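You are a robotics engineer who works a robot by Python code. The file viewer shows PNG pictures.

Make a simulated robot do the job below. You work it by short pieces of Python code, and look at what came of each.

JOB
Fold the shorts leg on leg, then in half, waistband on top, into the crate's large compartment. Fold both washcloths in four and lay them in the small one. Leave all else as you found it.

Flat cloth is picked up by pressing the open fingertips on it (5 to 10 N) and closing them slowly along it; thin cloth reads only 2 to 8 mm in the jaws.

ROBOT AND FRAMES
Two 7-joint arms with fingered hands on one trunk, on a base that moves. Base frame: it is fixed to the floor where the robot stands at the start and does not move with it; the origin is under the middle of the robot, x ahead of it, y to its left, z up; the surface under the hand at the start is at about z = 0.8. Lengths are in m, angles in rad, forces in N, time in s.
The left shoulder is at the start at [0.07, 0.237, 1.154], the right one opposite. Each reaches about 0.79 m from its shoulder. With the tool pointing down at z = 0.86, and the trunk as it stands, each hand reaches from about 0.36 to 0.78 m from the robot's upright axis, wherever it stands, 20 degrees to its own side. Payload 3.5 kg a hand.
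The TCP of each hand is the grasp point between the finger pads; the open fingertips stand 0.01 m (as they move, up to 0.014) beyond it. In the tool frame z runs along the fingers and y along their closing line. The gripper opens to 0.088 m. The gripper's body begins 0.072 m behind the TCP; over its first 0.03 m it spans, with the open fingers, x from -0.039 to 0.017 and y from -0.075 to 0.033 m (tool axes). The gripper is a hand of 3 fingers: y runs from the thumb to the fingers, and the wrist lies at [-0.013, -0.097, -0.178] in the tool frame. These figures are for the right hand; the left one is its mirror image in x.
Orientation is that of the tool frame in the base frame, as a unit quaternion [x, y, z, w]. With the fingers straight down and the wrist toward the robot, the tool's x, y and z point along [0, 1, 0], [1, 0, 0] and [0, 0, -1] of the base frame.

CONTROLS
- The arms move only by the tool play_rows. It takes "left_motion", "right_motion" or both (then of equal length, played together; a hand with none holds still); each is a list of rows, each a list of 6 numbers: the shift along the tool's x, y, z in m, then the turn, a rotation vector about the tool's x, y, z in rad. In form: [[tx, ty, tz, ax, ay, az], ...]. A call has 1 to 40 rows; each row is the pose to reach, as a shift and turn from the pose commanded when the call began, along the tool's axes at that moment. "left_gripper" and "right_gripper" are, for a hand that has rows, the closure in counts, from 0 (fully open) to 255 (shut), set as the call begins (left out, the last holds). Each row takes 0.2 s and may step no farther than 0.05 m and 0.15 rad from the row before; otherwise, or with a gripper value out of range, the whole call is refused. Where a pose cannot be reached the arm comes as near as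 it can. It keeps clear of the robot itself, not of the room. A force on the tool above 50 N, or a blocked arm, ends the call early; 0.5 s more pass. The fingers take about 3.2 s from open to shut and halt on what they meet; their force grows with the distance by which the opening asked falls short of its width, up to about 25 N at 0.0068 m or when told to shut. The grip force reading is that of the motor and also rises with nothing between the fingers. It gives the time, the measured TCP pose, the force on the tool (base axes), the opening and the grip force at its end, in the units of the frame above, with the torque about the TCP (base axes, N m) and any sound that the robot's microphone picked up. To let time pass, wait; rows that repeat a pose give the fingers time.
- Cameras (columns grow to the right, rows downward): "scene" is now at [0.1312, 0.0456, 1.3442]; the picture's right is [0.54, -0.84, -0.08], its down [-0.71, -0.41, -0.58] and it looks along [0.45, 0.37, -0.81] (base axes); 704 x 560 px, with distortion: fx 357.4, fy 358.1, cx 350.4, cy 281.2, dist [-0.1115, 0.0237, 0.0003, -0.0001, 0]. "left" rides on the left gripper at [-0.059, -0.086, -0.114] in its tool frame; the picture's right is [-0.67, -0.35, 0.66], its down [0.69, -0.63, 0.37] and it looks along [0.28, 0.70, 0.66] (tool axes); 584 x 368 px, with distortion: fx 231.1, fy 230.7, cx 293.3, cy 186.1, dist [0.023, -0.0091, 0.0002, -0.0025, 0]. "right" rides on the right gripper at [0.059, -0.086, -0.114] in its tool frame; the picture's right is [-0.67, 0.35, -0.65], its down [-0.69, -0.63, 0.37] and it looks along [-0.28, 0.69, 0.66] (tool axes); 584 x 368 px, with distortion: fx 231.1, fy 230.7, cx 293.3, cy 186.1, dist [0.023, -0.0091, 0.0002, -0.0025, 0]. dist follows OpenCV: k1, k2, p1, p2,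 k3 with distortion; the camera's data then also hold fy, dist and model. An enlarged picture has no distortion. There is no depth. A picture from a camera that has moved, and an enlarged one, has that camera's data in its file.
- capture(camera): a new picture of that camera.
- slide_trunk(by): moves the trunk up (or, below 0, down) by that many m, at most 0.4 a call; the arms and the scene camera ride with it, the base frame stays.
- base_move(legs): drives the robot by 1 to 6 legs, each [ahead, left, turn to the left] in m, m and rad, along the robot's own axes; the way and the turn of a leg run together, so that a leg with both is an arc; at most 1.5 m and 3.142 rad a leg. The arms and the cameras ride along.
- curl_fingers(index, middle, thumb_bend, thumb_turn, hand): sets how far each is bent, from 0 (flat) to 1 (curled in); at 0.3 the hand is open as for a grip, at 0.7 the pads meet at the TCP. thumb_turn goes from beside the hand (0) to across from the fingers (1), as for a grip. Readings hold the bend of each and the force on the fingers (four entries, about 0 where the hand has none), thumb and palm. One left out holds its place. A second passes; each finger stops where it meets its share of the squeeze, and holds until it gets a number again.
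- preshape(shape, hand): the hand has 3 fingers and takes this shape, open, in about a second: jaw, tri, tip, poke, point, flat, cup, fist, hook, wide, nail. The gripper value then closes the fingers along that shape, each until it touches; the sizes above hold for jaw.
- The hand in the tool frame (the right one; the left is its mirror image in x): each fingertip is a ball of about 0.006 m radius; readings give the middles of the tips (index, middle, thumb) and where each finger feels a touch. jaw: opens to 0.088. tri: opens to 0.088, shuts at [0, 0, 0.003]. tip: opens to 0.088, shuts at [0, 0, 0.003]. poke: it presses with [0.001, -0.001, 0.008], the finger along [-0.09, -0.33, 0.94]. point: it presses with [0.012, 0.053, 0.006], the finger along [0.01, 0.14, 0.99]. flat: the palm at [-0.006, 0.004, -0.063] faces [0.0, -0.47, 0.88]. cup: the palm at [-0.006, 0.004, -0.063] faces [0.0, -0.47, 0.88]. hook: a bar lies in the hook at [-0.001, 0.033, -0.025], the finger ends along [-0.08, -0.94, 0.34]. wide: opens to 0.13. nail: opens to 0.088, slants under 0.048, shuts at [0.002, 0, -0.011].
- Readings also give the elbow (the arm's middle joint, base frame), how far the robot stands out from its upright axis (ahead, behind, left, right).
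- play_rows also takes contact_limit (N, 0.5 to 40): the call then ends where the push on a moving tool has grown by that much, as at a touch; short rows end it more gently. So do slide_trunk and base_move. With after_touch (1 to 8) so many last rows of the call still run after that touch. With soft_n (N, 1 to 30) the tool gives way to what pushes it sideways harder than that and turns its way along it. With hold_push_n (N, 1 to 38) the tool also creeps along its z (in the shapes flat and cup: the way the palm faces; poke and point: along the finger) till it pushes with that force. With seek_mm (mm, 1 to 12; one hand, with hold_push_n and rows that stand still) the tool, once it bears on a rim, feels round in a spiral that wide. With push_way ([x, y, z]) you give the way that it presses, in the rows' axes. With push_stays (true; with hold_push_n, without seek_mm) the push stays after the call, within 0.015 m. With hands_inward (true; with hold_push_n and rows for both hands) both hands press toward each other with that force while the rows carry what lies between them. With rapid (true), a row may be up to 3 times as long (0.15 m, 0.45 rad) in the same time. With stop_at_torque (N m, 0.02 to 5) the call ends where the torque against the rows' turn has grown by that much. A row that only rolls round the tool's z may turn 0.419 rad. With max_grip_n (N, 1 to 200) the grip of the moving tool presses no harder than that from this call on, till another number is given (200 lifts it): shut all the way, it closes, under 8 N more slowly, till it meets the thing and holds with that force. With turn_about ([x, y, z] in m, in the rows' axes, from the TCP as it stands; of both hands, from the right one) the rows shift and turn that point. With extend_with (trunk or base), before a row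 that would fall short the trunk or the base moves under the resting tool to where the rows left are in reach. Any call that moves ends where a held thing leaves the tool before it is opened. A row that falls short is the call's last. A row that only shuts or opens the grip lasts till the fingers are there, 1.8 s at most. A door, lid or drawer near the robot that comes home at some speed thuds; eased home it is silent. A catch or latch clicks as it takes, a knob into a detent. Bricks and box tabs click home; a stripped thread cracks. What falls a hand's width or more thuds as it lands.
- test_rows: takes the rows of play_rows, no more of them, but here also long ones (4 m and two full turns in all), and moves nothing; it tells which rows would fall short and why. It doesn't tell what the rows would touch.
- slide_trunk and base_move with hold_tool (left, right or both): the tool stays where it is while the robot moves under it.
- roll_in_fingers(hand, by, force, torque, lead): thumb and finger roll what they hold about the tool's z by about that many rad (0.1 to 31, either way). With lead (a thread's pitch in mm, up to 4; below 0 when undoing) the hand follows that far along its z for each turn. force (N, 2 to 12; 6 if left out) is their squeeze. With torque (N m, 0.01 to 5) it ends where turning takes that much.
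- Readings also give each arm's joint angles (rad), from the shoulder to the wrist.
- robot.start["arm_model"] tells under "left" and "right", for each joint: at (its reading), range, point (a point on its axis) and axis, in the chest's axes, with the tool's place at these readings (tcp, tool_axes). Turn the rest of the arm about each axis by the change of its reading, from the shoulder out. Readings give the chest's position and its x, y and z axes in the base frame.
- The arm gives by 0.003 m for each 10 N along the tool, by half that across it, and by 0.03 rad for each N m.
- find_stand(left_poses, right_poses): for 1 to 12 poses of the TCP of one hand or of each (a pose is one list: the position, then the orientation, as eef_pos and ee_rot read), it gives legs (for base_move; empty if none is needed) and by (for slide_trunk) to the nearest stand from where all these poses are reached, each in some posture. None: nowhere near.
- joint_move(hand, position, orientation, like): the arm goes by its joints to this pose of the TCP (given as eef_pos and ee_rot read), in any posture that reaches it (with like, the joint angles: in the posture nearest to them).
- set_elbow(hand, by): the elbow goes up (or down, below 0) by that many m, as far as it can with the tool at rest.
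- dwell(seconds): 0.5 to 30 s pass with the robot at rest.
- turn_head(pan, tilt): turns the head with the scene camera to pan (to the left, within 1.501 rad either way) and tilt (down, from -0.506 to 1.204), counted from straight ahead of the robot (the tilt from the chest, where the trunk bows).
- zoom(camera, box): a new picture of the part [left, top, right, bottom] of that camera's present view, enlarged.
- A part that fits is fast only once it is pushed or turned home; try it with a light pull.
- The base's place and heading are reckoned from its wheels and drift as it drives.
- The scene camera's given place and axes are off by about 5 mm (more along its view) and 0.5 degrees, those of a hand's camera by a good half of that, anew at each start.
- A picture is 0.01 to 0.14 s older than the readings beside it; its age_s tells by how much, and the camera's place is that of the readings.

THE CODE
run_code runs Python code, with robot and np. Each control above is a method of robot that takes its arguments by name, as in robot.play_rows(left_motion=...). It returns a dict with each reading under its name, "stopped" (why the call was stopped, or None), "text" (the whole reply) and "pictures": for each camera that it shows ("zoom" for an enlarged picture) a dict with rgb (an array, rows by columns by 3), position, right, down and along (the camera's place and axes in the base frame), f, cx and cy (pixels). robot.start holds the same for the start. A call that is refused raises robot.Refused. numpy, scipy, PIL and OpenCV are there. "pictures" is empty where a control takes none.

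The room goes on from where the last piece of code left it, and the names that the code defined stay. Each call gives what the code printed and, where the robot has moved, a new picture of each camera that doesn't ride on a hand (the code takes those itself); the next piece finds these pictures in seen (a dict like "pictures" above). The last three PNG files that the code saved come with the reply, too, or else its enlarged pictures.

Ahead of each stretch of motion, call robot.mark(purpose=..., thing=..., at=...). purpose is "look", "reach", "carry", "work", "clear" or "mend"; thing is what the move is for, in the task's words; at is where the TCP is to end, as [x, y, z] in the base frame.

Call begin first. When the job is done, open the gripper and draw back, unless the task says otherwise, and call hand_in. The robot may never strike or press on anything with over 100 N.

Request:
begin()

```text
The code runs in /workdir/runs/start0.
clock: 0.0
left_eef_pos: [0.4898, 0.2406, 1.0267]
left_ee_rot: [0.706, 0.708, -0.001, 0.0]
left_wrist_force: [0.0, 0.0, 0.0]
left_torque: [0.0, 0.0, 0.0]
left_gripper_width: 0.0876
left_finger_force: 0.0
left_shape: jaw
left_bend: [0.3, 0.3, 0.3, 0.97]
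left_finger forces: [0.0, 0.0, 0.0, 0.1, 0.0, 0.0]
left_fingertips: [[-0.0048, 0.0491, 0.0022], [0.0087, 0.0499, 0.0028], [-0.0002, -0.0498, 0.0004]]
left_joint angles: [1.089, 1.3, -0.667, 2.175, 1.634, -1.778, 1.623]
left_elbow: [0.238, 0.488, 1.144]
right_eef_pos: [0.5045, -0.0748, 0.9368]
right_ee_rot: [0.708, 0.706, -0.001, 0.001]
right_wrist_force: [0.0, 0.0, 0.0]
right_torque: [0.0, 0.0, 0.0]
right_gripper_width: 0.0876
right_finger_force: 0.1
right_shape: jaw
right_bend: [0.3, 0.3, 0.3, 0.97]
right_finger forces: [0.0, 0.0, 0.0, 0.1, 0.1, 0.0]
right_fingertips: [[0.005, 0.0491, 0.0025], [-0.0091, 0.0502, 0.0028], [0.0004, -0.0505, 0.0014]]
right_joint angles: [2.136, 0.759, -2.105, 1.998, -2.407, 1.058, -1.466]
right_elbow: [0.337, -0.297, 1.303]
trunk travel left (down, up): [-0.228, 0.227]
robot x, y, heading: [-0.0025, 0.0001, -0.001]
stands out: [0.57, 0.23, 0.56, 0.36]
chest position: [0.015, 0.001, 1.1509]
chest axes: [[0.9902, -0.0001, -0.1397], [0.0, 1.0, -0.0009], [0.1397, 0.0009, 0.9902]]
head pan, tilt: [0.579, 0.836]
at 0 s; pictures: scene
```

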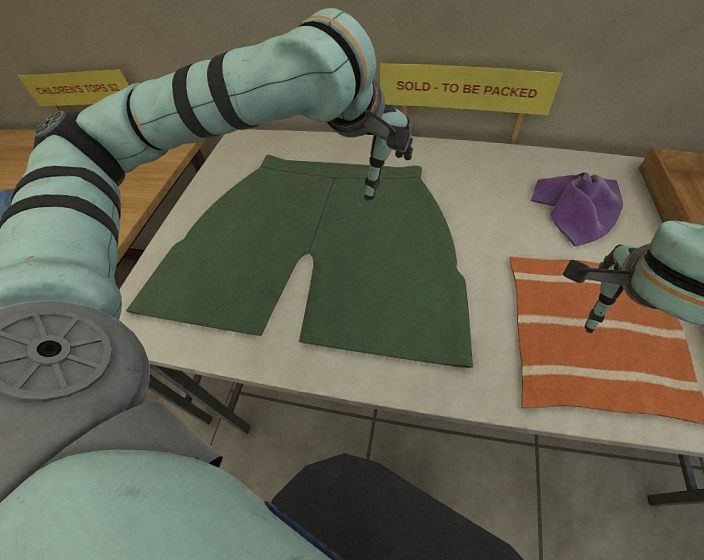

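```python
import numpy as np, cv2, os
from PIL import Image
print(robot.start.keys())
print(robot.start['pictures'].keys())
for k,v in robot.start['pictures']['scene'].items():
    if k!='rgb': print(k,v)
print(robot.start['arm_model'])
def save(p,name):
    Image.fromarray(p['rgb']).save(name)
r=robot.capture(camera='left'); save(r['pictures']['left'],'l.png')
r=robot.capture(camera='right'); save(r['pictures']['right'],'r.png')
print(r['text'])
print(os.getcwd(), os.listdir('.'))
```

```text
dict_keys(['stopped', 'text', 'clock', 'left_eef_pos', 'left_ee_rot', 'left_wrist_force', 'left_torque', 'left_gripper_width', 'left_finger_force', 'left_shape', 'left_bend', 'left_finger forces', 'left_fingertips', 'left_joint angles', 'left_elbow', 'right_eef_pos', 'right_ee_rot', 'right_wrist_force', 'right_torque', 'right_gripper_width', 'right_finger_force', 'right_shape', 'right_bend', 'right_finger forces', 'right_fingertips', 'right_joint angles', 'right_elbow', 'trunk travel left (down, up)', 'robot x, y, heading', 'stands out', 'chest position', 'chest axes', 'head pan, tilt', 'pictures', 'arm_model'])
dict_keys(['scene', 'right', 'left'])
position [0.1312 0.0456 1.3442]
right [ 0.5422 -0.8368 -0.0757]
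down [-0.7084 -0.4067 -0.5769]
along [ 0.452   0.3664 -0.8133]
f 357.4
cx 350.4
cy 281.2
fy 358.1
dist [-1.115e-01  2.370e-02  3.000e-04 -1.000e-04  0.000e+00]
model radial
age_s 0.094
{'left': {'at': [1.08978, 1.3001, -0.66741, 2.17538, 1.63293, -1.77867, 1.62263], 'range': [[-1.15192, 2.96706], [-0.40143, 2.56563], [-2.56563, 2.56563], [0.03491, 2.51327], [-2.86234, 2.86234], [-2.86234, 2.86234], [-3.00197, 3.00197]], 'point': [[0.0361, 0.172, 0.001], [0.0537, 0.2362, 0.0113], [0.0969, 0.3155, 0.0124], [0.2217, 0.4875, 0.0248], [0.2837, 0.421, 0.0555], [0.3626, 0.2514, 0.1083], [0.4016, 0.2514, 0.0695]], 'axis': [[0.0011, -0.9551, -0.2963], [0.4599, -0.2627, 0.8483], [-0.4788, -0.8778, -0.0123], [0.3028, -0.152, -0.9409], [-0.4058, 0.8727, -0.2716], [-0.9645, 0.0436, -0.2604], [-0.709, -0.0008, 0.7052]], 'slides': [False, False, False, False, False, False, False], 'tcp': [0.4837, 0.2388, -0.054], 'tool_axes': [[-0.0012, 1.0, -0.0001], [0.9899, 0.0012, 0.1418], [0.1418, 0.0001, -0.9899]]}, 'right': {'at': [2.13593, 0.75887, -2.10434, 1.99805, -2.40646, 1.05802, -1.46677], 'range': [[-1.15192, 2.96706], [-0.40143, 2.56563], [-2.56563, 2.56563], [0.03491, 2.51327], [-2.86234, 2.86234], [-2.86234, 2.86234], [-3.00197, 3.00197]], 'point': [[0.0361, -0.174, 0.0007], [0.0528, -0.2324, 0.0299], [0.1211, -0.2578, 0.0833], [0.2975, -0.2978, 0.1954], [0.3454, -0.2306, 0.1465], [0.39, -0.0891, 0.0208], [0.429, -0.0891, -0.0179]], 'axis': [[-0.0009, -0.9556, 0.2947], [0.5381, -0.2488, -0.8053], [0.7553, -0.2816, 0.5918], [-0.2732, 0.6855, 0.6749], [0.2292, 0.7278, -0.6464], [-0.2526, -0.089, -0.9635], [0.7092, -0.0002, -0.705]], 'slides': [False, False, False, False, False, False, False], 'tcp': [0.5112, -0.0765, -0.1414], 'tool_axes': [[0.001, 1.0, 0.0006], [0.9899, -0.001, 0.1421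], [0.1421, 0.0005, -0.9899]]}}
taken
/workdir/runs/start0 ['now.json', '.link', 'r.png', '.new', '.mark', '.shown', 'l.png', 'printed.txt', 'pics']
at 0 s; pictures: l.png, r.png
```

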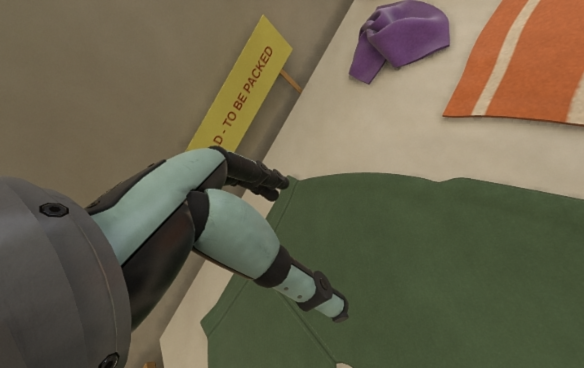

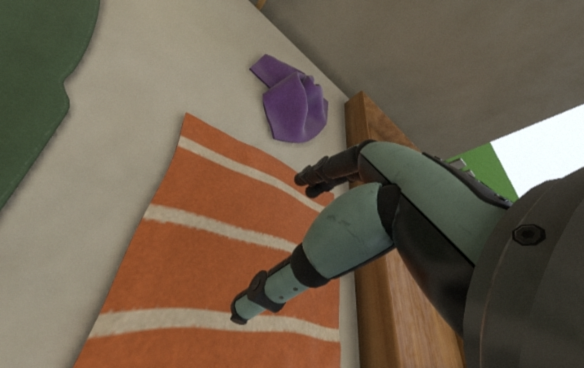

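```python
P0=robot.start['pictures']['scene']
robot.mark(purpose="look", thing="crate and washcloths", at=[0.5045,-0.0748,0.9368])
r=robot.turn_head(pan=-0.35, tilt=0.8)
print(r['text'])
print(r['pictures'].keys())
```

```text
clock: 1.6
left_eef_pos: [0.4893, 0.2404, 1.0269]
left_ee_rot: [0.706, 0.708, -0.001, 0.0]
left_wrist_force: [-0.4, 0.7, 0.0]
left_torque: [-0.07, -0.04, -0.08]
left_gripper_width: 0.0876
left_finger_force: 0.1
left_shape: jaw
left_bend: [0.3, 0.3, 0.3, 0.97]
left_finger forces: [0.0, 0.0, 0.0, 0.1, 0.0, 0.1]
left_fingertips: [[-0.0048, 0.0491, 0.0022], [0.0087, 0.0499, 0.0028], [-0.0002, -0.0498, 0.0004]]
left_joint angles: [1.091, 1.3, -0.667, 2.176, 1.635, -1.778, 1.623]
left_elbow: [0.238, 0.489, 1.144]
right_eef_pos: [0.5041, -0.0748, 0.937]
right_ee_rot: [0.708, 0.706, -0.001, 0.0]
right_wrist_force: [0.1, -0.2, -0.3]
right_torque: [-0.03, 0.02, -0.04]
right_gripper_width: 0.0876
right_finger_force: 0.1
right_shape: jaw
right_bend: [0.3, 0.3, 0.3, 0.97]
right_finger forces: [0.1, 0.0, 0.0, 0.0, 0.0, 0.0]
right_fingertips: [[0.005, 0.0491, 0.0025], [-0.0091, 0.0502, 0.0028], [0.0004, -0.0505, 0.0014]]
right_joint angles: [2.136, 0.759, -2.105, 1.998, -2.403, 1.058, -1.468]
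right_elbow: [0.337, -0.296, 1.303]
trunk travel left (down, up): [-0.228, 0.227]
robot x, y, heading: [-0.0025, 0.0001, -0.001]
stands out: [0.57, 0.23, 0.56, 0.36]
chest position: [0.015, 0.001, 1.1509]
chest axes: [[0.9902, -0.0001, -0.1397], [0.0, 1.0, -0.0008], [0.1397, 0.0008, 0.9902]]
head pan, tilt: [-0.349, 0.799]
dict_keys([])
at 2 s; pictures: scene
```

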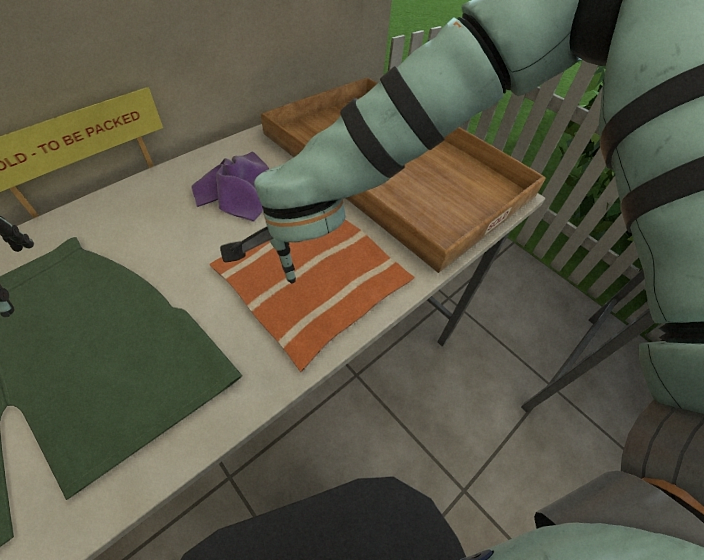

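```python
P1=seen['scene']
def Kd(p):
    K=np.array([[p['f'],0,p['cx']],[0,p.get('fy',p['f']),p['cy']],[0,0,1.]])
    d=np.array(p.get('dist',[0,0,0,0,0]),float) if p.get('dist') is not None else np.zeros(5)
    return K,d
def Rcam(p):
    R=np.array([p['right'],p['down'],p['along']],float)
    u,s,vt=np.linalg.svd(R); return u@vt
def ray(p,uv):
    K,d=Kd(p)
    n=cv2.undistortPointsIter(np.array(uv,float).reshape(-1,1,2),K,d,None,None,(cv2.TERM_CRITERIA_COUNT|cv2.TERM_CRITERIA_EPS,50,1e-9)).reshape(-1,2)
    v=np.c_[n,np.ones(len(n))]@Rcam(p)
    return v/np.linalg.norm(v,axis=1,keepdims=True)
def bp(p,uv,z=0.8):
    v=ray(p,uv); o=np.array(p['position'])
    t=(z-o[2])/v[:,2]
    return o+v*t[:,None]
def proj(p,X):
    X=np.array(X,float).reshape(-1,3)
    c=(X-np.array(p['position']))@Rcam(p).T
    K,d=Kd(p)
    x=c[:,0]/np.maximum(c[:,2],1e-6); y=c[:,1]/np.maximum(c[:,2],1e-6)
    r2=x*x+y*y
    rad=1+d[0]*r2+d[1]*r2**2+d[4]*r2**3
    xd=x*rad+2*d[2]*x*y+d[3]*(r2+2*x*x); yd=y*rad+d[2]*(r2+2*y*y)+2*d[3]*x*y
    uv=np.c_[K[0,0]*xd+K[0,2],K[1,1]*yd+K[1,2]]
    uv[(c[:,2]<=0.01)|(r2>3.5)]=-1e4
    return uv
def tri(obs):
    A=np.zeros((3,3));b=np.zeros(3)
    for p,uv in obs:
        v=ray(p,[uv])[0];o=np.array(p['position']);M=np.eye(3)-np.outer(v,v);A+=M;b+=M@o
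    X=np.linalg.solve(A,b)
    return X,[float(np.linalg.norm(proj(p,X)[0]-np.array(uv))) for p,uv in obs]
def top(p,xr=(0.1,1.1),yr=(-0.8,0.9),z=0.8,s=600,grid=0.1):
    H=int((xr[1]-xr[0])*s);W=int((yr[1]-yr[0])*s)
    xs=xr[1]-np.arange(H)/s; ys=yr[1]-np.arange(W)/s
    XX,YY=np.meshgrid(xs,ys,indexing='ij')
    uv=proj(p,np.c_[XX.ravel(),YY.ravel(),np.full(XX.size,z)]).astype(np.float32)
    im=cv2.remap(np.ascontiguousarray(p['rgb']),uv[:,0].reshape(H,W),uv[:,1].reshape(H,W),cv2.INTER_CUBIC)
    if grid:
        ov=im.copy()
        for x in np.arange(np.ceil(xr[0]/grid)*grid,xr[1],grid):
            r=int(round((xr[1]-x)*s)); cv2.line(ov,(0,r),(W,r),(0,255,255),1); cv2.putText(im,'%.2f'%x,(2,r-2),0,0.4,(255,255,0),1);cv2.putText(ov,'%.2f'%x,(2,r-2),0,0.4,(255,255,0),1)
        for y in np.arange(np.ceil(yr[0]/grid)*grid,yr[1],grid):
            c=int(round((yr[1]-y)*s)); cv2.line(ov,(c,0),(c,H),(0,255,255),1); cv2.putText(im,'%.2f'%y,(c+2,12),0,0.4,(255,255,0),1);cv2.putText(ov,'%.2f'%y,(c+2,12),0,0.4,(255,255,0),1)
        im=cv2.addWeighted(im,0.75,ov,0.25,0)
    return im
def sv(im,name): Image.fromarray(im).save(name)
a=top(P0,s=500);b=top(P1,s=500)
sv(np.vstack([a,b]),'top.png')
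z=robot.zoom(camera='scene',box=[170,130,290,230]); Zp=z['pictures']['zoom']; save(Zp,'z1.png'); print({k:v for k,v in Zp.items() if k!='rgb'},Zp['rgb'].shape)
z=robot.zoom(camera='scene',box=[250,60,560,300]); Zc=z['pictures']['zoom']; save(Zc,'z2.png')
```

```text
{'position': array([ 0.1416, -0.0273,  1.3458]), 'right': array([-0.3384, -0.9398,  0.0485]), 'down': array([-0.7645,  0.2445, -0.5965]), 'along': array([ 0.5487, -0.2389, -0.8011]), 'f': 1876.9, 'cx': 1008.9, 'cy': 832.7, 'age_s': 0.087} (563, 704, 3)
at 2 s; pictures: top.png, z1.png, z2.png
```

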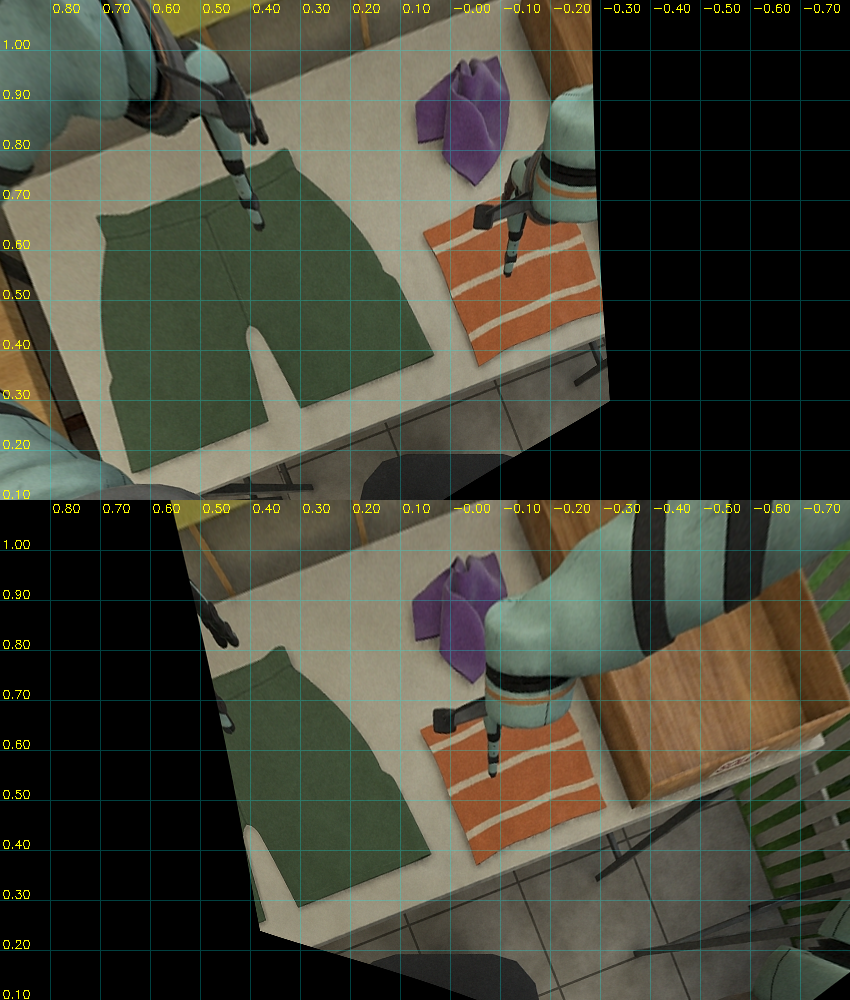

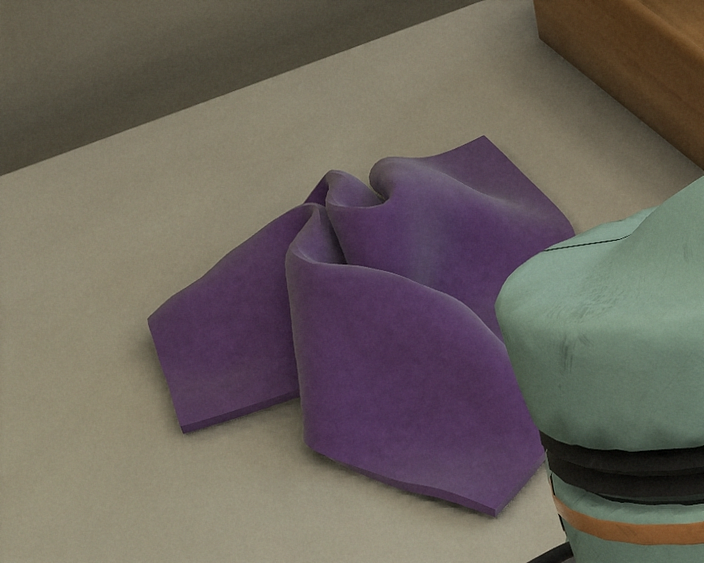

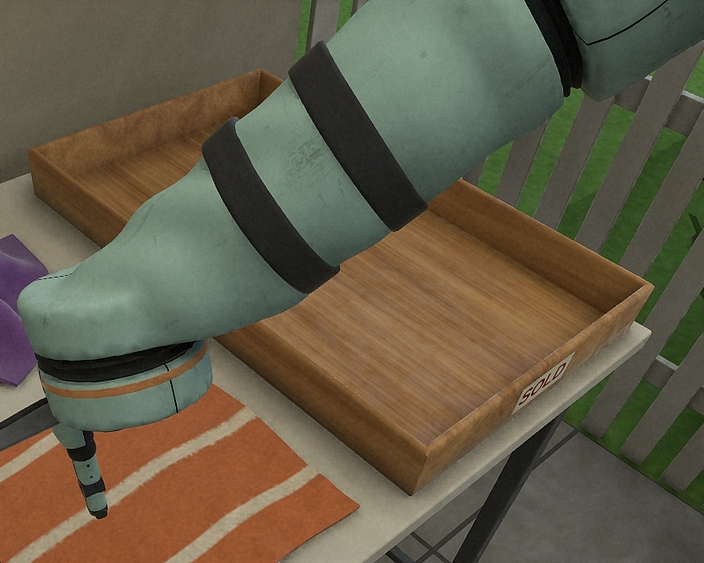

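```python
L0=robot.start['pictures']['left'];R0=robot.start['pictures']['right']
def crop(p,box,k=4):
    im=p['rgb'][box[1]:box[3],box[0]:box[2]]
    return cv2.resize(im,None,fx=k,fy=k,interpolation=cv2.INTER_CUBIC)
print(tri([(P0,(510,257)),(R0,(186,112)),(L0,(443,115)),(P1,(210,263))]))
print(tri([(P0,(457,268)),(R0,(64,82)),(L0,(436,182)),(P1,(171,308))]))
print(tri([(P0,(531,200)),(R0,(249,69)),(L0,(349,74)),(P1,(191,186))]))
print('edge',bp(P0,[(150,364),(400,401),(700,452)]), bp(P1,[(90,558),(300,391),(540,206)]))
print('far',bp(P0,[(222,130),(420,138),(640,157)]), bp(P1,[(0,229),(260,125)]))
print('left',bp(P0,[(222,130),(125,282)]))
print('shorts',bp(P0,[(267,155),(421,167),(127,311),(262,335),(300,342),(472,367),(308,254),(335,165)]))
print('orange',bp(P1,[(210,263),(303,371),(414,278)]))
z=robot.zoom(camera='scene',box=[0,220,260,520]); save(z['pictures']['zoom'],'z1.png')
z=robot.zoom(camera='scene',box=[180,310,260,400]); save(z['pictures']['zoom'],'z2.png')
z=robot.zoom(camera='left',box=[335,0,465,95]); save(z['pictures']['zoom'],'z3.png'); ZL=z['pictures']['zoom']
```

```text
(array([0.6376503 , 0.05608606, 0.7998813 ]), [1.4341345511522663, 0.9100484847486152, 0.659486957317152, 1.9558182215887454])
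(array([0.56323958, 0.13645065, 0.79429928]), [1.9724322995054857, 1.763847690149752, 1.31042655546339, 2.496316646527787])
(array([0.87093564, 0.07140853, 0.7881899 ]), [11.521682605652202, 10.773795745093796, 9.41755017472181, 11.244742730266124])
edge [[ 0.10995841  0.49956872  0.8       ]
 [ 0.28484618  0.10457506  0.8       ]
 [ 0.43309744 -0.30448801  0.8       ]] [[ 0.20671622  0.27098397  0.8       ]
 [ 0.33925116 -0.04313866  0.8       ]
 [ 0.58974251 -0.71307601  0.8       ]]
far [[ 0.70325062  0.91948886  0.8       ]
 [ 0.91186199  0.38191488  0.8       ]
 [ 1.11751115 -0.13477075  0.8       ]] [[ 0.89247594  0.50999526  0.8       ]
 [ 1.12155693 -0.13133515  0.8       ]]
left [[0.70325062 0.91948886 0.8       ]
 [0.19726314 0.69858267 0.8       ]]
shorts [[0.66606027 0.70481176 0.8       ]
 [0.80170558 0.32574005 0.8       ]
 [0.15528798 0.63269404 0.8       ]
 [0.26032799 0.36257561 0.8       ]
 [0.2847441  0.29662959 0.8       ]
 [0.39044025 0.03269479 0.8       ]
 [0.44714197 0.40121244 0.8       ]
 [0.71097559 0.51616111 0.8       ]]
orange [[ 0.64172893  0.05850387  0.8       ]
 [ 0.36970464 -0.05653003  0.8       ]
 [ 0.48493104 -0.3108636   0.8       ]]
at 2 s; pictures: z1.png, z2.png, z3.png
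```

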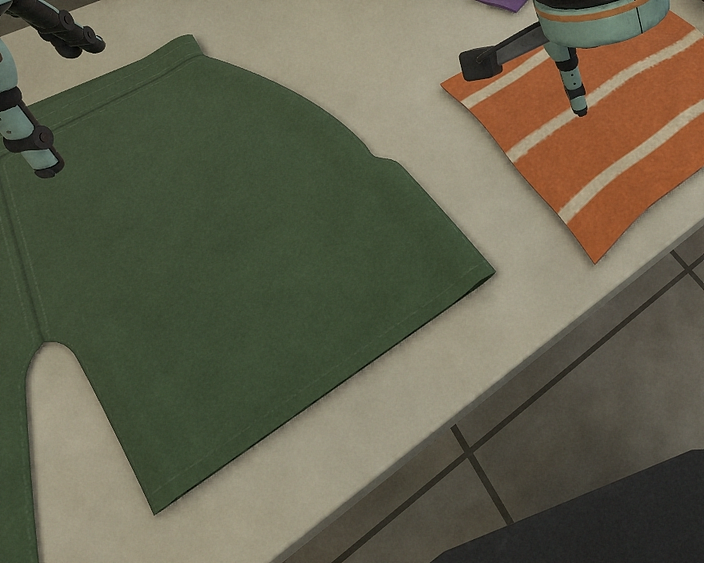

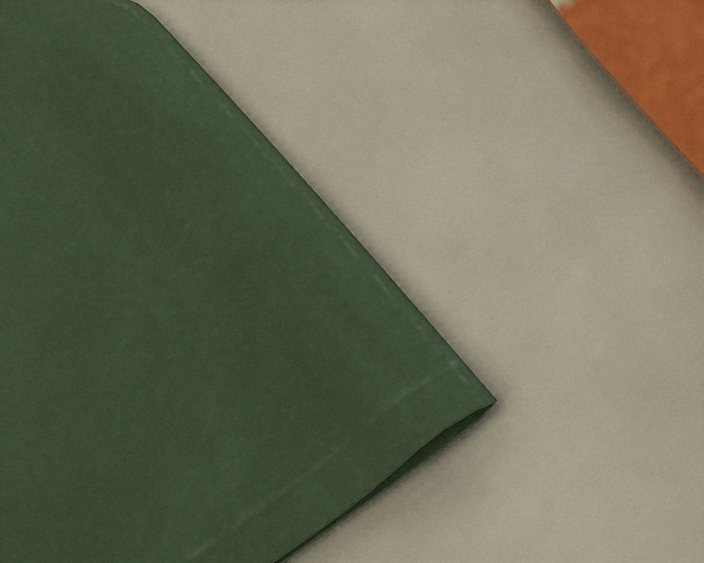

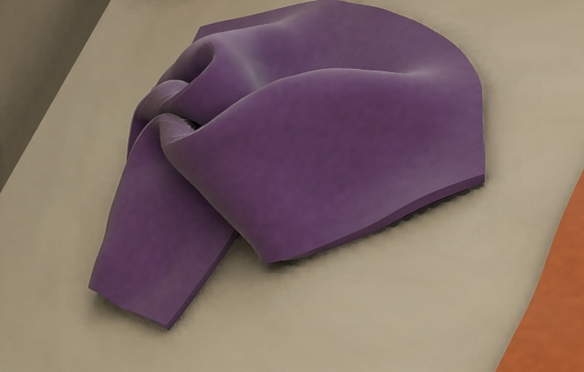

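```python
from scipy.spatial.transform import Rotation as Rot, Slerp
TH=np.radians(21.4); ZT=0.797
RT=Rot.from_euler('z',TH).as_matrix()
def W(p): return RT@np.array(p,float)       # table -> base frame
def T(p): return (np.array(p,float)@RT)     # base -> table
def topT(p,ar=(0.2,1.1),br=(-1.0,0.75),z=ZT,s=500,grid=0.1):
    q=dict(p); 
    for k in ('position','right','down','along'): q[k]=T(p[k])
    return top(q,ar,br,z,s,grid)
def bpT(p,uv,z=ZT): return T(bp(p,uv,z))
np.set_printoptions(precision=3,suppress=True,linewidth=160)
print('shorts',bpT(P0,[(267,155),(421,167),(127,311),(262,335),(300,342),(472,367),(308,254),(335,165)],0.80))
print('crate bottom',bpT(Zc,[(411,495),(35,197),(635,322)]))
for zz in (0.86,0.87,0.88): print(zz,bpT(Zc,[(428,447),(28,150),(654,286),(261,69)],zz))
print('feet',bpT(P0,[(248,430),(650,500),(210,420)],0.02),bpT(P1,[(441,344),(525,410)],0.02))
for zz in (0.2,0.3,0.4): print('base front',zz,bp(P0,[(345,454),(372,461),(305,466),(273,500),(500,540)],zz))
Rd=np.array([[0,1,0],[1,0,0],[0,0,-1.]]).T
def ori(yaw=0,pitch=0,roll=0):
    # table frame. yaw: about z (0: fingers away along +a); pitch: about tool x (fingers point toward tool +y side); roll about tool y
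    return Rot.from_euler('z',np.radians(yaw)).as_matrix()@Rd@Rot.from_euler('x',-np.radians(pitch)).as_matrix()@Rot.from_euler('y',np.radians(roll)).as_matrix()
def pose7(p,R): return list(W(p))+list(Rot.from_matrix(RT@R).as_quat())
print(ori(0,20)[:,2], ori(0,0,20)[:,2])
for name,Lp,Rp in [
 ('Lnear Rfar',[pose7((0.40,0.50,0.8),ori(0)),pose7((0.40,-0.08,0.81),ori(-60))],[pose7((0.85,0.39,0.8),ori(30)),pose7((0.85,0.03,0.81),ori(0))]),
 ('Lfar Rnear',[pose7((0.85,0.39,0.8),ori(0)),pose7((0.85,0.03,0.81),ori(-30))],[pose7((0.40,0.50,0.8),ori(60)),pose7((0.40,-0.08,0.81),ori(0))]),
 ('start only',[pose7((0.40,0.50,0.8),ori(0))],[pose7((0.85,0.39,0.8),ori(30))]),
 ('start only2',[pose7((0.85,0.39,0.8),ori(0))],[pose7((0.40,0.50,0.8),ori(60))]),
 ]:
    try:
        r=robot.find_stand(left_poses=Lp,right_poses=Rp); print(name,r['text'])
    except Exception as e: print(name,e)
sv(np.vstack([topT(P0),topT(P1)]),'top.png')
```

```text
shorts [[ 0.877  0.413  0.8  ]
 [ 0.865  0.011  0.8  ]
 [ 0.375  0.532  0.8  ]
 [ 0.375  0.243  0.8  ]
 [ 0.373  0.172  0.8  ]
 [ 0.375 -0.112  0.8  ]
 [ 0.563  0.21   0.8  ]
 [ 0.85   0.221  0.8  ]]
crate bottom [[ 0.317 -0.518  0.797]
 [ 0.95  -0.514  0.797]
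 [ 0.319 -0.924  0.797]]
0.86 [[ 0.321 -0.521  0.86 ]
 [ 0.948 -0.513  0.86 ]
 [ 0.315 -0.9    0.86 ]
 [ 0.945 -0.902  0.86 ]]
0.87 [[ 0.317 -0.512  0.87 ]
 [ 0.931 -0.505  0.87 ]
 [ 0.312 -0.883  0.87 ]
 [ 0.928 -0.885  0.87 ]]
0.88 [[ 0.312 -0.503  0.88 ]
 [ 0.914 -0.496  0.88 ]
 [ 0.308 -0.866  0.88 ]
 [ 0.912 -0.868  0.88 ]]
feet [[ 0.331  0.521  0.02 ]
 [ 0.335 -0.858  0.02 ]
 [ 0.334  0.68   0.02 ]] [[ 0.337 -0.856  0.02 ]
 [-0.07  -0.893  0.02 ]]
base front 0.2 [[ 0.228  0.231  0.2  ]
 [ 0.254  0.152  0.2  ]
 [ 0.135  0.313  0.2  ]
 [ 0.009  0.336  0.2  ]
 [ 0.258 -0.245  0.2  ]]
base front 0.3 [[ 0.22   0.215  0.3  ]
 [ 0.243  0.143  0.3  ]
 [ 0.135  0.29   0.3  ]
 [ 0.02   0.311  0.3  ]
 [ 0.247 -0.22   0.3  ]]
base front 0.4 [[ 0.211  0.199  0.4  ]
 [ 0.233  0.134  0.4  ]
 [ 0.134  0.266  0.4  ]
 [ 0.03   0.285  0.4  ]
 [ 0.236 -0.194  0.4  ]]
[ 0.342  0.    -0.94 ] [ 0.     0.342 -0.94 ]
Lnear Rfar legs: None
by: None
Lfar Rnear legs: None
by: None
start only legs: [[0.075, 0.225, 0.0], [0.0, 0.0, 1.047]]
by: -0.1
start only2 legs: [[0.075, 0.225, 0.0], [0.0, 0.0, 0.524]]
by: -0.1
at 2 s; pictures: scene, top.png
```

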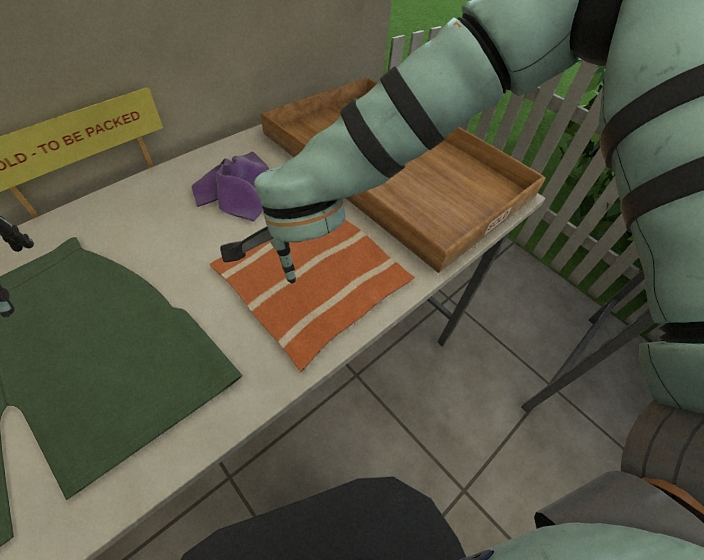

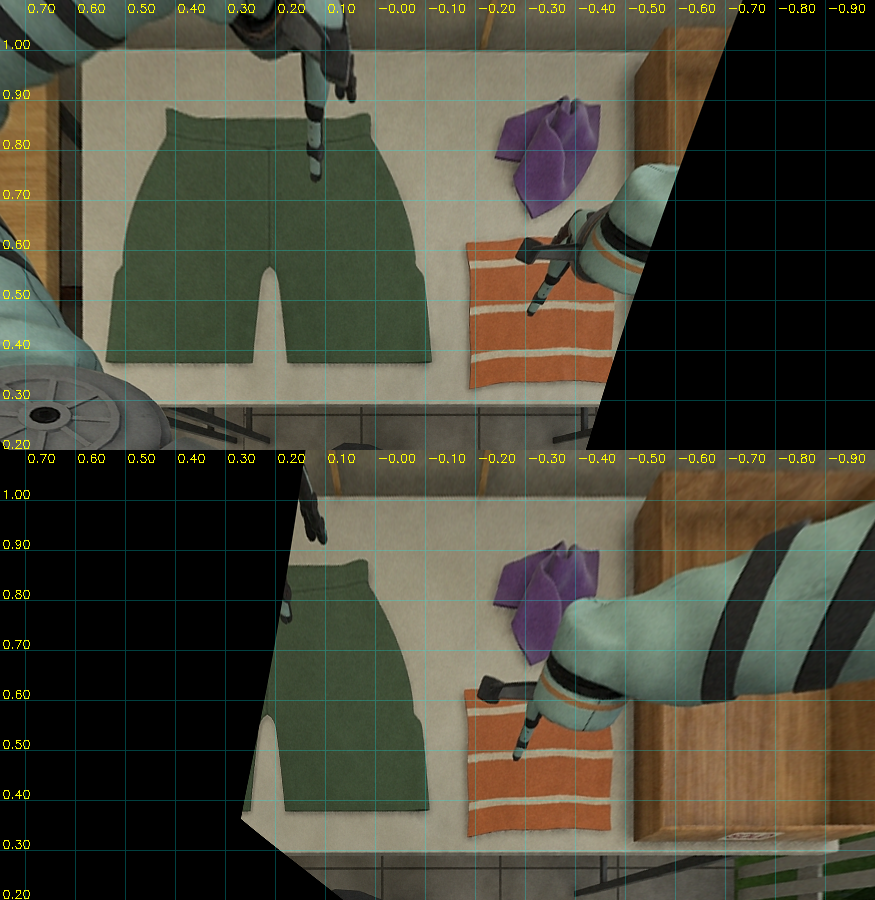

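```python
a=top(P0,(-0.3,0.4),(-0.7,0.7),0.8,600,0.05);b=top(P1,(-0.3,0.4),(-0.7,0.7),0.8,600,0.05)
sv(np.vstack([a,b]),'top.png')
from scipy.optimize import least_squares
AM=robot.start['arm_model']
def fk(h,q,full=False):
    m=AM[h];R=np.eye(3);t=np.zeros(3);pts=[]
    for i in range(7):
        p=np.array(m['point'][i]);ax=np.array(m['axis'][i]);ax=ax/np.linalg.norm(ax)
        pts.append(R@p+t)
        Ri=Rot.from_rotvec(ax*(q[i]-m['at'][i])).as_matrix()
        t=R@(p-Ri@p)+t;R=R@Ri
    P=R@np.array(m['tcp'])+t;A=R@np.array(m['tool_axes']).T
    return (P,A,np.array(pts)) if full else (P,A)
def ik(h,P,A,q0,w=0.002):
    rg=np.array(AM[h]['range']);lo=rg[:,0]+0.03;hi=rg[:,1]-0.03
    q0=np.clip(q0,lo+1e-4,hi-1e-4)
    def f(q):
        p,a=fk(h,q);return np.r_[p-P,0.2*Rot.from_matrix(a@A.T).as_rotvec(),w*(q-q0)]
    s=least_squares(f,q0,bounds=(lo,hi),max_nfev=60)
    return s.x,np.linalg.norm(s.fun[:3]),np.linalg.norm(s.fun[3:6])/0.2
S=robot.start
Cp=np.array(S['chest position']);Ca=np.array(S['chest axes']).T
for h in('left','right'):
    p,a=fk(h,S[h+'_joint angles']);print(Ca@p+Cp,S[h+'_eef_pos'])
# what find_stand allows straight ahead
for d in (0.70,0.76,0.80,0.84,0.88,0.92,0.96):
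    r=robot.find_stand(left_poses=[pose7((d,0.2,0.8),ori(0))]);print(d,r['text'].replace('\n',' '))
```

```text
[0.486 0.24  1.029] [0.4898, 0.2406, 1.0267]
[ 0.502 -0.076  0.939] [0.5045, -0.0748, 0.9368]
0.7 legs: [] by: -0.1
0.76 legs: [] by: -0.2
0.8 legs: [] by: -0.2
0.84 legs: [[0.075, 0.075, 0.0]] by: -0.1
0.88 legs: [[0.15, 0.0, 0.0]] by: -0.1
0.92 legs: [[0.15, 0.075, 0.0]] by: -0.1
0.96 legs: [[0.15, 0.075, 0.0], [0.0, 0.0, -0.262]] by: -0.1
at 2 s; pictures: scene, top.png
```

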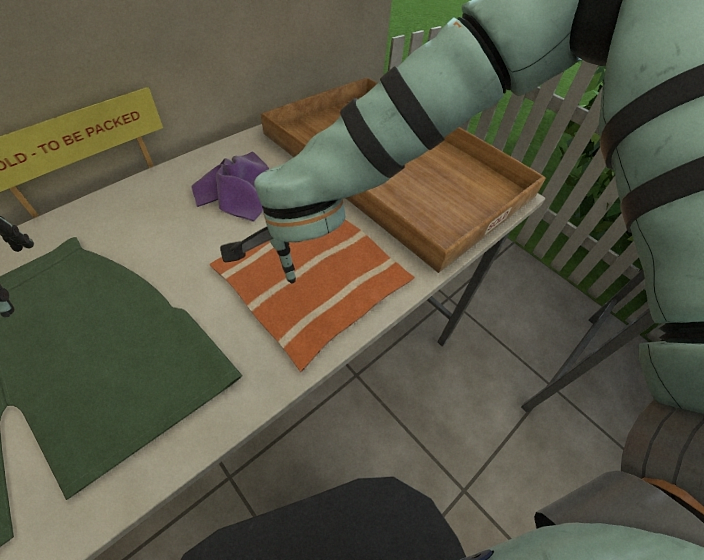

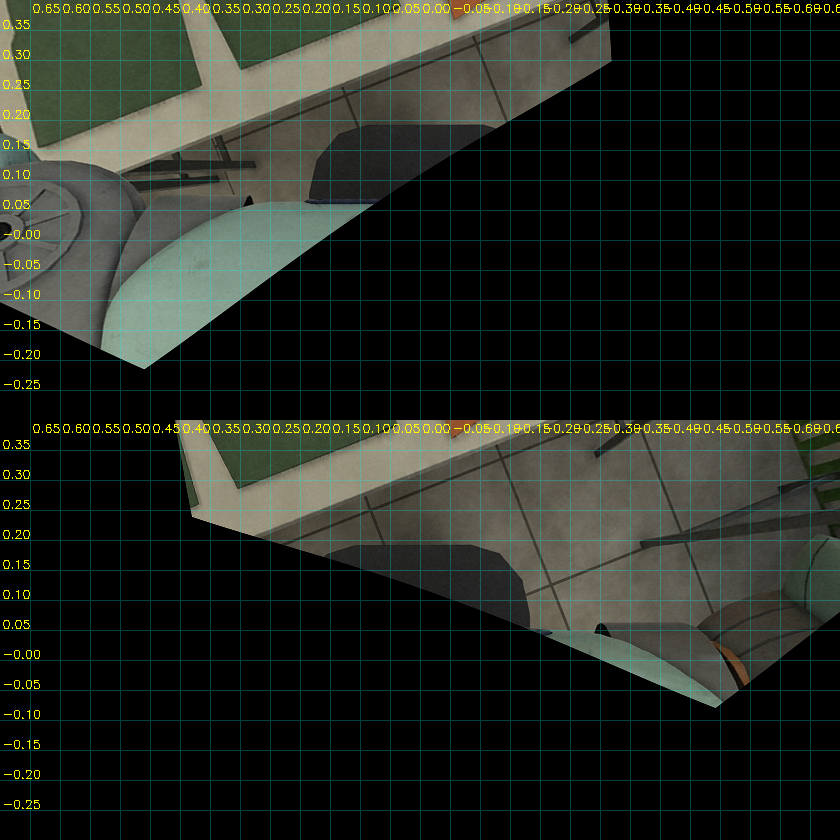

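```python
robot.mark(purpose="look", thing="room beside the shorts", at=[0.4893,0.2404,1.0269])
r=robot.turn_head(pan=1.35, tilt=0.7)
P2=robot.capture(camera='scene')['pictures']['scene']
sv(topT(P2,(-0.6,1.1),(-0.2,1.8),s=400),'top.png')
```

```text
at 4 s; pictures: scene, top.png
```

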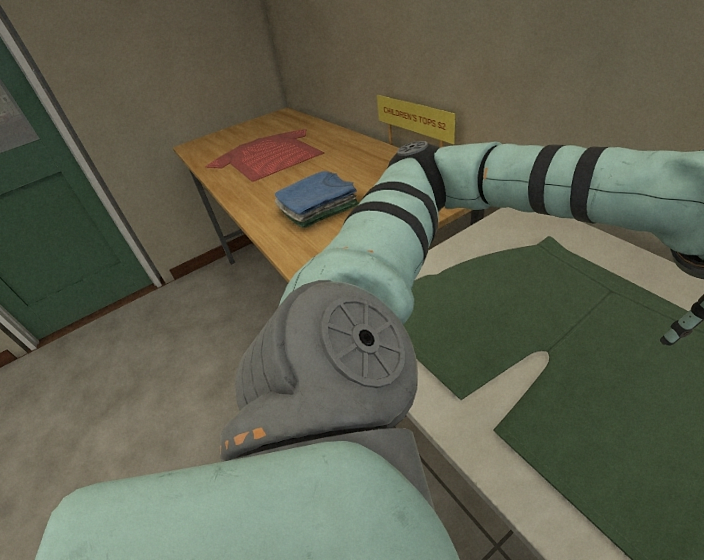

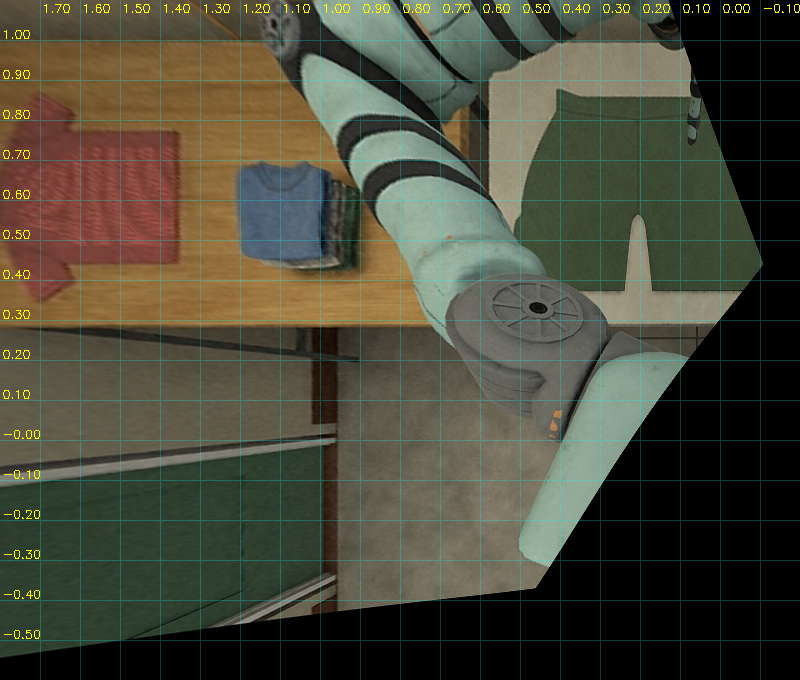

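```python
import time
def Rz(t): return Rot.from_euler('z',t).as_matrix()
def chestT(a0,b0,hd,dz=0,dx=0,dp=0):
    # chest pose in table frame for a stand (hd: degrees from the table's normal)
    R=Rz(np.radians(hd)); C=R@Rot.from_euler('y',0.14+dp).as_matrix()
    return np.array([a0,b0,0])+R@np.array([0.0175+dx,0,1.151+dz]),C
def ikT(h,p,R,ch,q0):
    c,C=ch
    return ik(h,C.T@(np.array(p)-c),C.T@R,np.array(q0))
def margin(h,q):
    rg=np.array(AM[h]['range']);return np.min(np.minimum(q-rg[:,0],rg[:,1]-q))
def show(h,p,R,ch,q0):
    q,e,er=ikT(h,p,R,ch,q0); _,_,pts=fk(h,q,True); c,C=ch
    print(h,np.array(p),'err %.3f %.2f'%(e,er),'m %.2f'%margin(h,q),'q',np.round(q,2),'elb',np.round(C@pts[3]+c,2),'wr',np.round(C@pts[5]+c,2));return q
ql=np.array(S['left_joint angles']);qr=np.array(S['right_joint angles'])
ch=chestT(0,0,-21.4)
for d in (0.7,0.76,0.8): show('left',(d,0.2,0.8),ori(0),ch,ql)
print()
for st in [(0.10,0.22,30,-0.1,0.03,0.1),(0.10,0.25,35,-0.1,0.03,0.1)]:
    ch=chestT(*st);print(st)
    for y in (30,60,90): show('right',(0.84,0.39,0.8),ori(y),ch,qr)
    for y in (-45,0,45,90): show('left',(0.40,0.51,0.8),ori(y),ch,ql)
for st in [(0.10,-0.15,30,-0.1,0.03,0.1),(0.10,-0.25,35,-0.1,0.03,0.1)]:
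    ch=chestT(*st);print(st)
    for y in (30,60,90): show('right',(0.84,0.03,0.81),ori(y,30),ch,qr)
    for y,pt,ro in ((-45,0,0),(0,0,30),(45,30,0),(90,30,0)): show('left',(0.40,-0.09,0.81),ori(y,pt,ro),ch,ql)
```

```text
left [0.7 0.2 0.8] err 0.000 0.00 m 1.11 q [ 0.74  1.15 -0.81  1.4   1.04 -1.03  1.24] elb [0.38 0.37 1.05] wr [0.6  0.21 0.98]
left [0.76 0.2  0.8 ] err 0.000 0.00 m 0.99 q [ 0.91  1.01 -0.85  1.02  1.14 -0.94  0.96] elb [0.41 0.32 1.05] wr [0.66 0.21 0.98]
left [0.8 0.2 0.8] err 0.000 0.00 m 0.57 q [ 1.06  0.84 -0.87  0.61  1.27 -0.84  0.64] elb [0.43 0.26 1.05] wr [0.7  0.21 0.98]

(0.1, 0.22, 30, -0.1, 0.03, 0.1)
right [0.84 0.39 0.8 ] err 0.000 0.00 m 0.56 q [ 1.81  0.84 -1.9   1.12 -1.88  0.72 -2.44] elb [0.61 0.12 1.09] wr [0.76 0.33 0.98]
right [0.84 0.39 0.8 ] err 0.013 0.14 m 0.03 q [ 1.8   0.92 -1.93  1.2  -1.58  0.46 -2.97] elb [0.61 0.09 1.09] wr [0.76 0.3  0.97]
right [0.84 0.39 0.8 ] err 0.001 0.01 m 0.22 q [ 1.71  0.55 -2.34  0.26 -2.64 -1.28 -1.  ] elb [0.59 0.18 1.03] wr [0.85 0.29 0.98]
left [0.4  0.51 0.8 ] err 0.000 0.00 m 0.26 q [ 0.8   0.95 -0.61  2.26  1.67 -1.47  0.31] elb [0.11 0.74 0.9 ] wr [0.34 0.59 0.98]
left [0.4  0.51 0.8 ] err 0.000 0.00 m 0.05 q [ 0.94  0.98 -0.88  2.47  1.19 -1.72  1.51] elb [0.13 0.75 0.93] wr [0.3  0.52 0.98]
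left [0.4  0.51 0.8 ] err 0.000 0.00 m 0.03 q [ 1.45  0.84 -1.39  2.42  1.61 -2.36  2.97] elb [0.24 0.72 1.  ] wr [0.32 0.45 0.98]
left [0.4  0.51 0.8 ] err 0.002 0.01 m 0.03 q [ 2.77  0.   -2.54  2.12  2.25 -0.72  2.97] elb [0.31 0.4  1.25] wr [0.39 0.41 0.98]
(0.1, 0.25, 35, -0.1, 0.03, 0.1)
right [0.84 0.39 0.8 ] err 0.000 0.00 m 0.50 q [ 1.88  1.07 -2.07  1.34 -1.93  0.62 -2.27] elb [0.62 0.12 1.12] wr [0.76 0.33 0.98]
right [0.84 0.39 0.8 ] err 0.010 0.11 m 0.03 q [ 1.8   1.15 -1.98  1.36 -1.58  0.42 -2.97] elb [0.62 0.1  1.11] wr [0.77 0.3  0.97]
right [0.84 0.39 0.8 ] err 0.000 0.00 m 0.14 q [ 1.86  0.87 -2.43  0.79 -2.67 -1.01 -1.22] elb [0.62 0.17 1.09] wr [0.85 0.29 0.98]
left [0.4  0.51 0.8 ] err 0.000 0.00 m 0.30 q [ 0.94  0.79 -0.76  2.22  1.61 -1.5   0.39] elb [0.12 0.75 0.89] wr [0.34 0.59 0.98]
left [0.4  0.51 0.8 ] err 0.000 0.00 m 0.11 q [ 1.06  0.78 -0.99  2.4   1.19 -1.82  1.58] elb [0.15 0.75 0.91] wr [0.3  0.52 0.98]
left [0.4  0.51 0.8 ] err 0.002 0.02 m 0.03 q [ 1.73  0.66 -1.6   2.33  1.58 -2.11  2.97] elb [0.26 0.72 1.06] wr [0.32 0.45 0.98]
left [0.4  0.51 0.8 ] err 0.000 0.00 m 0.03 q [ 2.79 -0.06 -2.4   2.02  2.33 -0.82  2.97] elb [0.29 0.43 1.25] wr [0.39 0.41 0.98]
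(0.1, -0.15, 30, -0.1, 0.03, 0.1)
right [0.84 0.03 0.81] err 0.010 0.15 m 0.03 q [ 1.72  0.94 -1.81  1.37 -2.83  0.71 -1.65] elb [ 0.61 -0.29  1.08] wr [ 0.72 -0.06  0.95]
right [0.84 0.03 0.81] err 0.000 0.00 m 0.06 q [ 1.45  1.05 -1.51  1.27 -2.8   0.   -1.85] elb [ 0.61 -0.34  1.03] wr [ 0.76 -0.13  0.92]
right [0.84 0.03 0.81] err 0.000 0.00 m 0.45 q [ 1.58  0.76 -1.94  0.52 -2.42 -1.14 -1.5 ] elb [ 0.61 -0.25  1.01] wr [ 0.85 -0.14  0.92]
left [ 0.4  -0.09  0.81] err 0.000 0.00 m 0.24 q [ 1.22  0.37 -1.15  2.27  1.28 -1.7   1.16] elb [0.29 0.25 0.9 ] wr [ 0.34 -0.01  0.99]
left [ 0.4  -0.09  0.81] err 0.000 0.00 m 0.33 q [ 2.1  -0.07 -1.63  2.    1.92 -2.27  2.67] elb [0.38 0.08 1.1 ] wr [ 0.3  -0.17  0.97]
left [ 0.4  -0.09  0.81] err 0.000 0.00 m 0.03 q [ 0.43 -0.3  -1.4   1.89  0.01 -2.83  2.31] elb [0.15 0.02 0.77] wr [ 0.27 -0.2   0.92]
left [ 0.4  -0.09  0.81] err 0.034 0.36 m 0.03 q [ 2.94 -0.37 -2.05  1.58  2.83 -1.5   2.97] elb [ 0.28 -0.09  1.2 ] wr [ 0.4  -0.2   0.97]
(0.1, -0.25, 35, -0.1, 0.03, 0.1)
right [0.84 0.03 0.81] err 0.004 0.06 m 0.03 q [ 2.03  0.54 -2.54  1.2  -2.83  0.67 -0.88] elb [ 0.58 -0.23  1.12] wr [ 0.7  -0.06  0.92]
right [0.84 0.03 0.81] err 0.000 0.00 m 0.03 q [ 1.51  0.91 -1.55  1.11 -2.83  0.07 -1.78] elb [ 0.62 -0.35  1.02] wr [ 0.76 -0.13  0.92]
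right [0.84 0.03 0.81] err 0.005 0.02 m 0.18 q [ 1.56  0.56 -2.01  0.21 -2.36 -1.14 -1.39] elb [ 0.59 -0.26  0.99] wr [ 0.84 -0.14  0.92]
left [ 0.4  -0.09  0.81] err 0.000 0.00 m 0.24 q [ 1.12  0.58 -0.98  2.28  1.43 -1.57  0.77] elb [0.2  0.22 0.9 ] wr [ 0.34 -0.01  0.99]
left [ 0.4  -0.09  0.81] err 0.000 0.00 m 0.30 q [ 1.86  0.21 -1.63  2.21  1.74 -2.42  2.54] elb [0.34 0.1  1.06] wr [ 0.3  -0.17  0.97]
left [ 0.4  -0.09  0.81] err 0.000 0.00 m 0.03 q [ 0.58 -0.04 -1.31  2.15  0.24 -2.83  2.28] elb [0.15 0.01 0.76] wr [ 0.27 -0.2   0.92]
left [ 0.4  -0.09  0.81] err 0.025 0.16 m 0.03 q [ 0.28 -0.37 -1.11  1.77 -0.31 -2.83  2.47] elb [ 0.12 -0.11  0.77] wr [ 0.34 -0.24  0.9 ]
at 4 s; pictures: none, as the robot has not moved
```

```python
from scipy.interpolate import PchipInterpolator, CubicSpline
OFF=np.zeros(3)
def W(p): return RT@np.array(p,float)+OFF
def T(p): return (np.array(p,float)-OFF)@RT
def topT(p,ar=(0.2,1.1),br=(-1.0,0.75),z=None,s=500,grid=0.1):
    q=dict(p); q['position']=T(p['position'])
    for k in ('right','down','along'): q[k]=np.array(p[k])@RT
    return top(q,ar,br,ZT if z is None else z,s,grid)
def bpT(p,uv,z=None): return T(bp(p,uv,ZT if z is None else z))
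ST={'r':r}
def upd(r):
    if 'left_eef_pos' in r: ST['r']=r
    return r
def cur(h):
    r=ST['r']; return T(r[h+'_eef_pos']), RT.T@Rot.from_quat(r[h+'_ee_rot']).as_matrix()
def stand():
    x,y,t=ST['r']['robot x, y, heading']; p=T([x,y,0]); return p[0],p[1],np.degrees(t-TH)
def chestNow():
    r=ST['r']; return T(r['chest position']), RT.T@np.array(r['chest axes']).T
def rep(r=None):
    r=r or ST['r']
    print('t',r['clock'],'stopped:',r['stopped'],'stand',np.round(stand(),3))
    for h in('left','right'):
        p,R=cur(h)
        print(' ',h,p,'yaw %.0f'%np.degrees(np.arctan2(R[1,1],R[0,1])),'z',R[:,2],'F',np.array(r[h+'_wrist_force'])@RT,'w',r[h+'_gripper_width'],'gf',r[h+'_finger_force'],'ff',r[h+'_finger forces'],'\n     q',r[h+'_joint angles'],'elb',T(r[h+'_elbow']))
    extra=[l for l in r['text'].split('\n') if not any(l.startswith(k) for k in ('clock','left_','right_','trunk travel','robot x','stands out','chest ','head pan'))]
    if extra: print('  ',extra)
def sample(ways,step=0.04,rstep=0.12,n=None,ease=True):
    # ways: {hand:[(p,R),...]} incl. start; same count for each hand
    hs=list(ways);K=len(ways[hs[0]])
    c=[0]
    for i in range(1,K):
        d=max(max(np.linalg.norm(np.array(ways[h][i][0])-ways[h][i-1][0])/step,Rot.from_matrix(ways[h][i][1]@ways[h][i-1][1].T).magnitude()/rstep) for h in hs)
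        c.append(c[-1]+max(d,1e-3))
    c=np.array(c);u=np.linspace(0,c[-1],400)
    PP={h:PchipInterpolator(c,np.array([w[0] for w in ways[h]],float)) for h in hs}
    SS={h:Slerp(c,Rot.from_matrix([w[1] for w in ways[h]])) for h in hs}
    d=np.zeros(399)
    for h in hs:
        R=SS[h](u);d=np.maximum(d,np.maximum(np.linalg.norm(np.diff(PP[h](u),axis=0),axis=1)/step,(R[1:]*R[:-1].inv()).magnitude()/rstep))
    s=np.r_[0,np.cumsum(d+1e-9)]
    N=n or int(np.ceil(s[-1]+(1.6 if ease else 0)))
    N=max(N,1)
    v=np.ones(N)
    if ease and N>=4: v[0]=0.5;v[-1]=0.3;v[-2]=0.65
    f=np.cumsum(v)/v.sum()
    uu=np.clip(np.interp(f*s[-1],s,u),0,c[-1])
    return {h:list(zip(PP[h](uu),SS[h](uu).as_matrix())) for h in hs}
def torows(p0,R0,poses):
    return [[float(x) for x in np.r_[R0.T@(p-p0),Rot.from_matrix(R0.T@R).as_rotvec()]] for p,R in poses]
def plan(L=None,R=None,step=0.04,rstep=0.12,n=None,hold=0,ease=True):
    ways={}
    for h,w in(('left',L),('right',R)):
        if w is not None: ways[h]=[cur(h)]+[(np.array(p,float),r_) for p,r_ in w]
    sm=sample(ways,step,rstep,n,ease)
    return {h+'_motion':torows(*cur(h),sm[h]+[sm[h][-1]]*hold) for h in ways}
def test(L=None,R=None,**k):
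    a=plan(L,R,**k);print('rows',len(list(a.values())[0]),robot.test_rows(**a)['text'])
def go(L=None,R=None,step=0.04,rstep=0.12,n=None,hold=0,ease=True,lg=None,rg=None,quiet=False,**kw):
    a=plan(L,R,step,rstep,n,hold,ease)
    if lg is not None: a['left_gripper']=lg
    if rg is not None: a['right_gripper']=rg
    r=upd(robot.play_rows(**a,**kw))
    if not quiet or r['stopped']: rep(r)
    return r
def mark(purpose,thing,p): robot.mark(purpose=purpose,thing=thing,at=[float(x) for x in W(p)])
def leg_to(a,b,hd,frm=None):
    # one leg (an arc if it turns) from the present stand to the given one
    a0,b0,h0=frm or stand(); d=Rz(np.radians(h0)).T@np.array([a-a0,b-b0,0]); t=np.radians(hd-h0)
    return d[:2],t
def cap(c='scene'): return robot.capture(camera=c)['pictures'][c]
mark('reach','shorts',(0.835,0.39,0.93))
upd(robot.turn_head(pan=-0.1,tilt=0.85))
r=upd(robot.slide_trunk(by=-0.08,hold_tool='right'));rep()
print(r['chest position'],r['chest axes'],r['stands out'],r['trunk travel left (down, up)'])
```

```text
t 7.6 stopped: None stand [ -0.002   0.001 -21.457]
  left [0.543 0.045 0.947] yaw -21 z [-0.001 -0.003 -1.   ] F [-2.079 -2.837  0.   ] w 0.0876 gf 0.1 ff [0.0, 0.1, 0.1, 0.0, 0.1, 0.0] 
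     q [1.29, 1.487, -0.784, 2.304, 1.669, -1.667, 1.688] elb [0.413 0.376 1.098]
  right [ 0.442 -0.253  0.938] yaw -22 z [-0.001 -0.003 -1.   ] F [-0.539 -0.004 -1.5  ] w 0.0876 gf 0.0 ff [0.0, 0.1, 0.1, 0.1, 0.1, 0.0] 
     q [2.447, 0.922, -2.046, 2.135, -2.199, 1.161, -1.639] elb [ 0.188 -0.419  1.268]
[0.0463, 0.0008, 1.0675] [[0.9697, -0.0002, -0.2443], [0.0, 1.0, -0.0008], [0.2443, 0.0008, 0.9697]] [0.57, 0.23, 0.56, 0.39] [-0.148, 0.307]
at 8 s; pictures: scene
```

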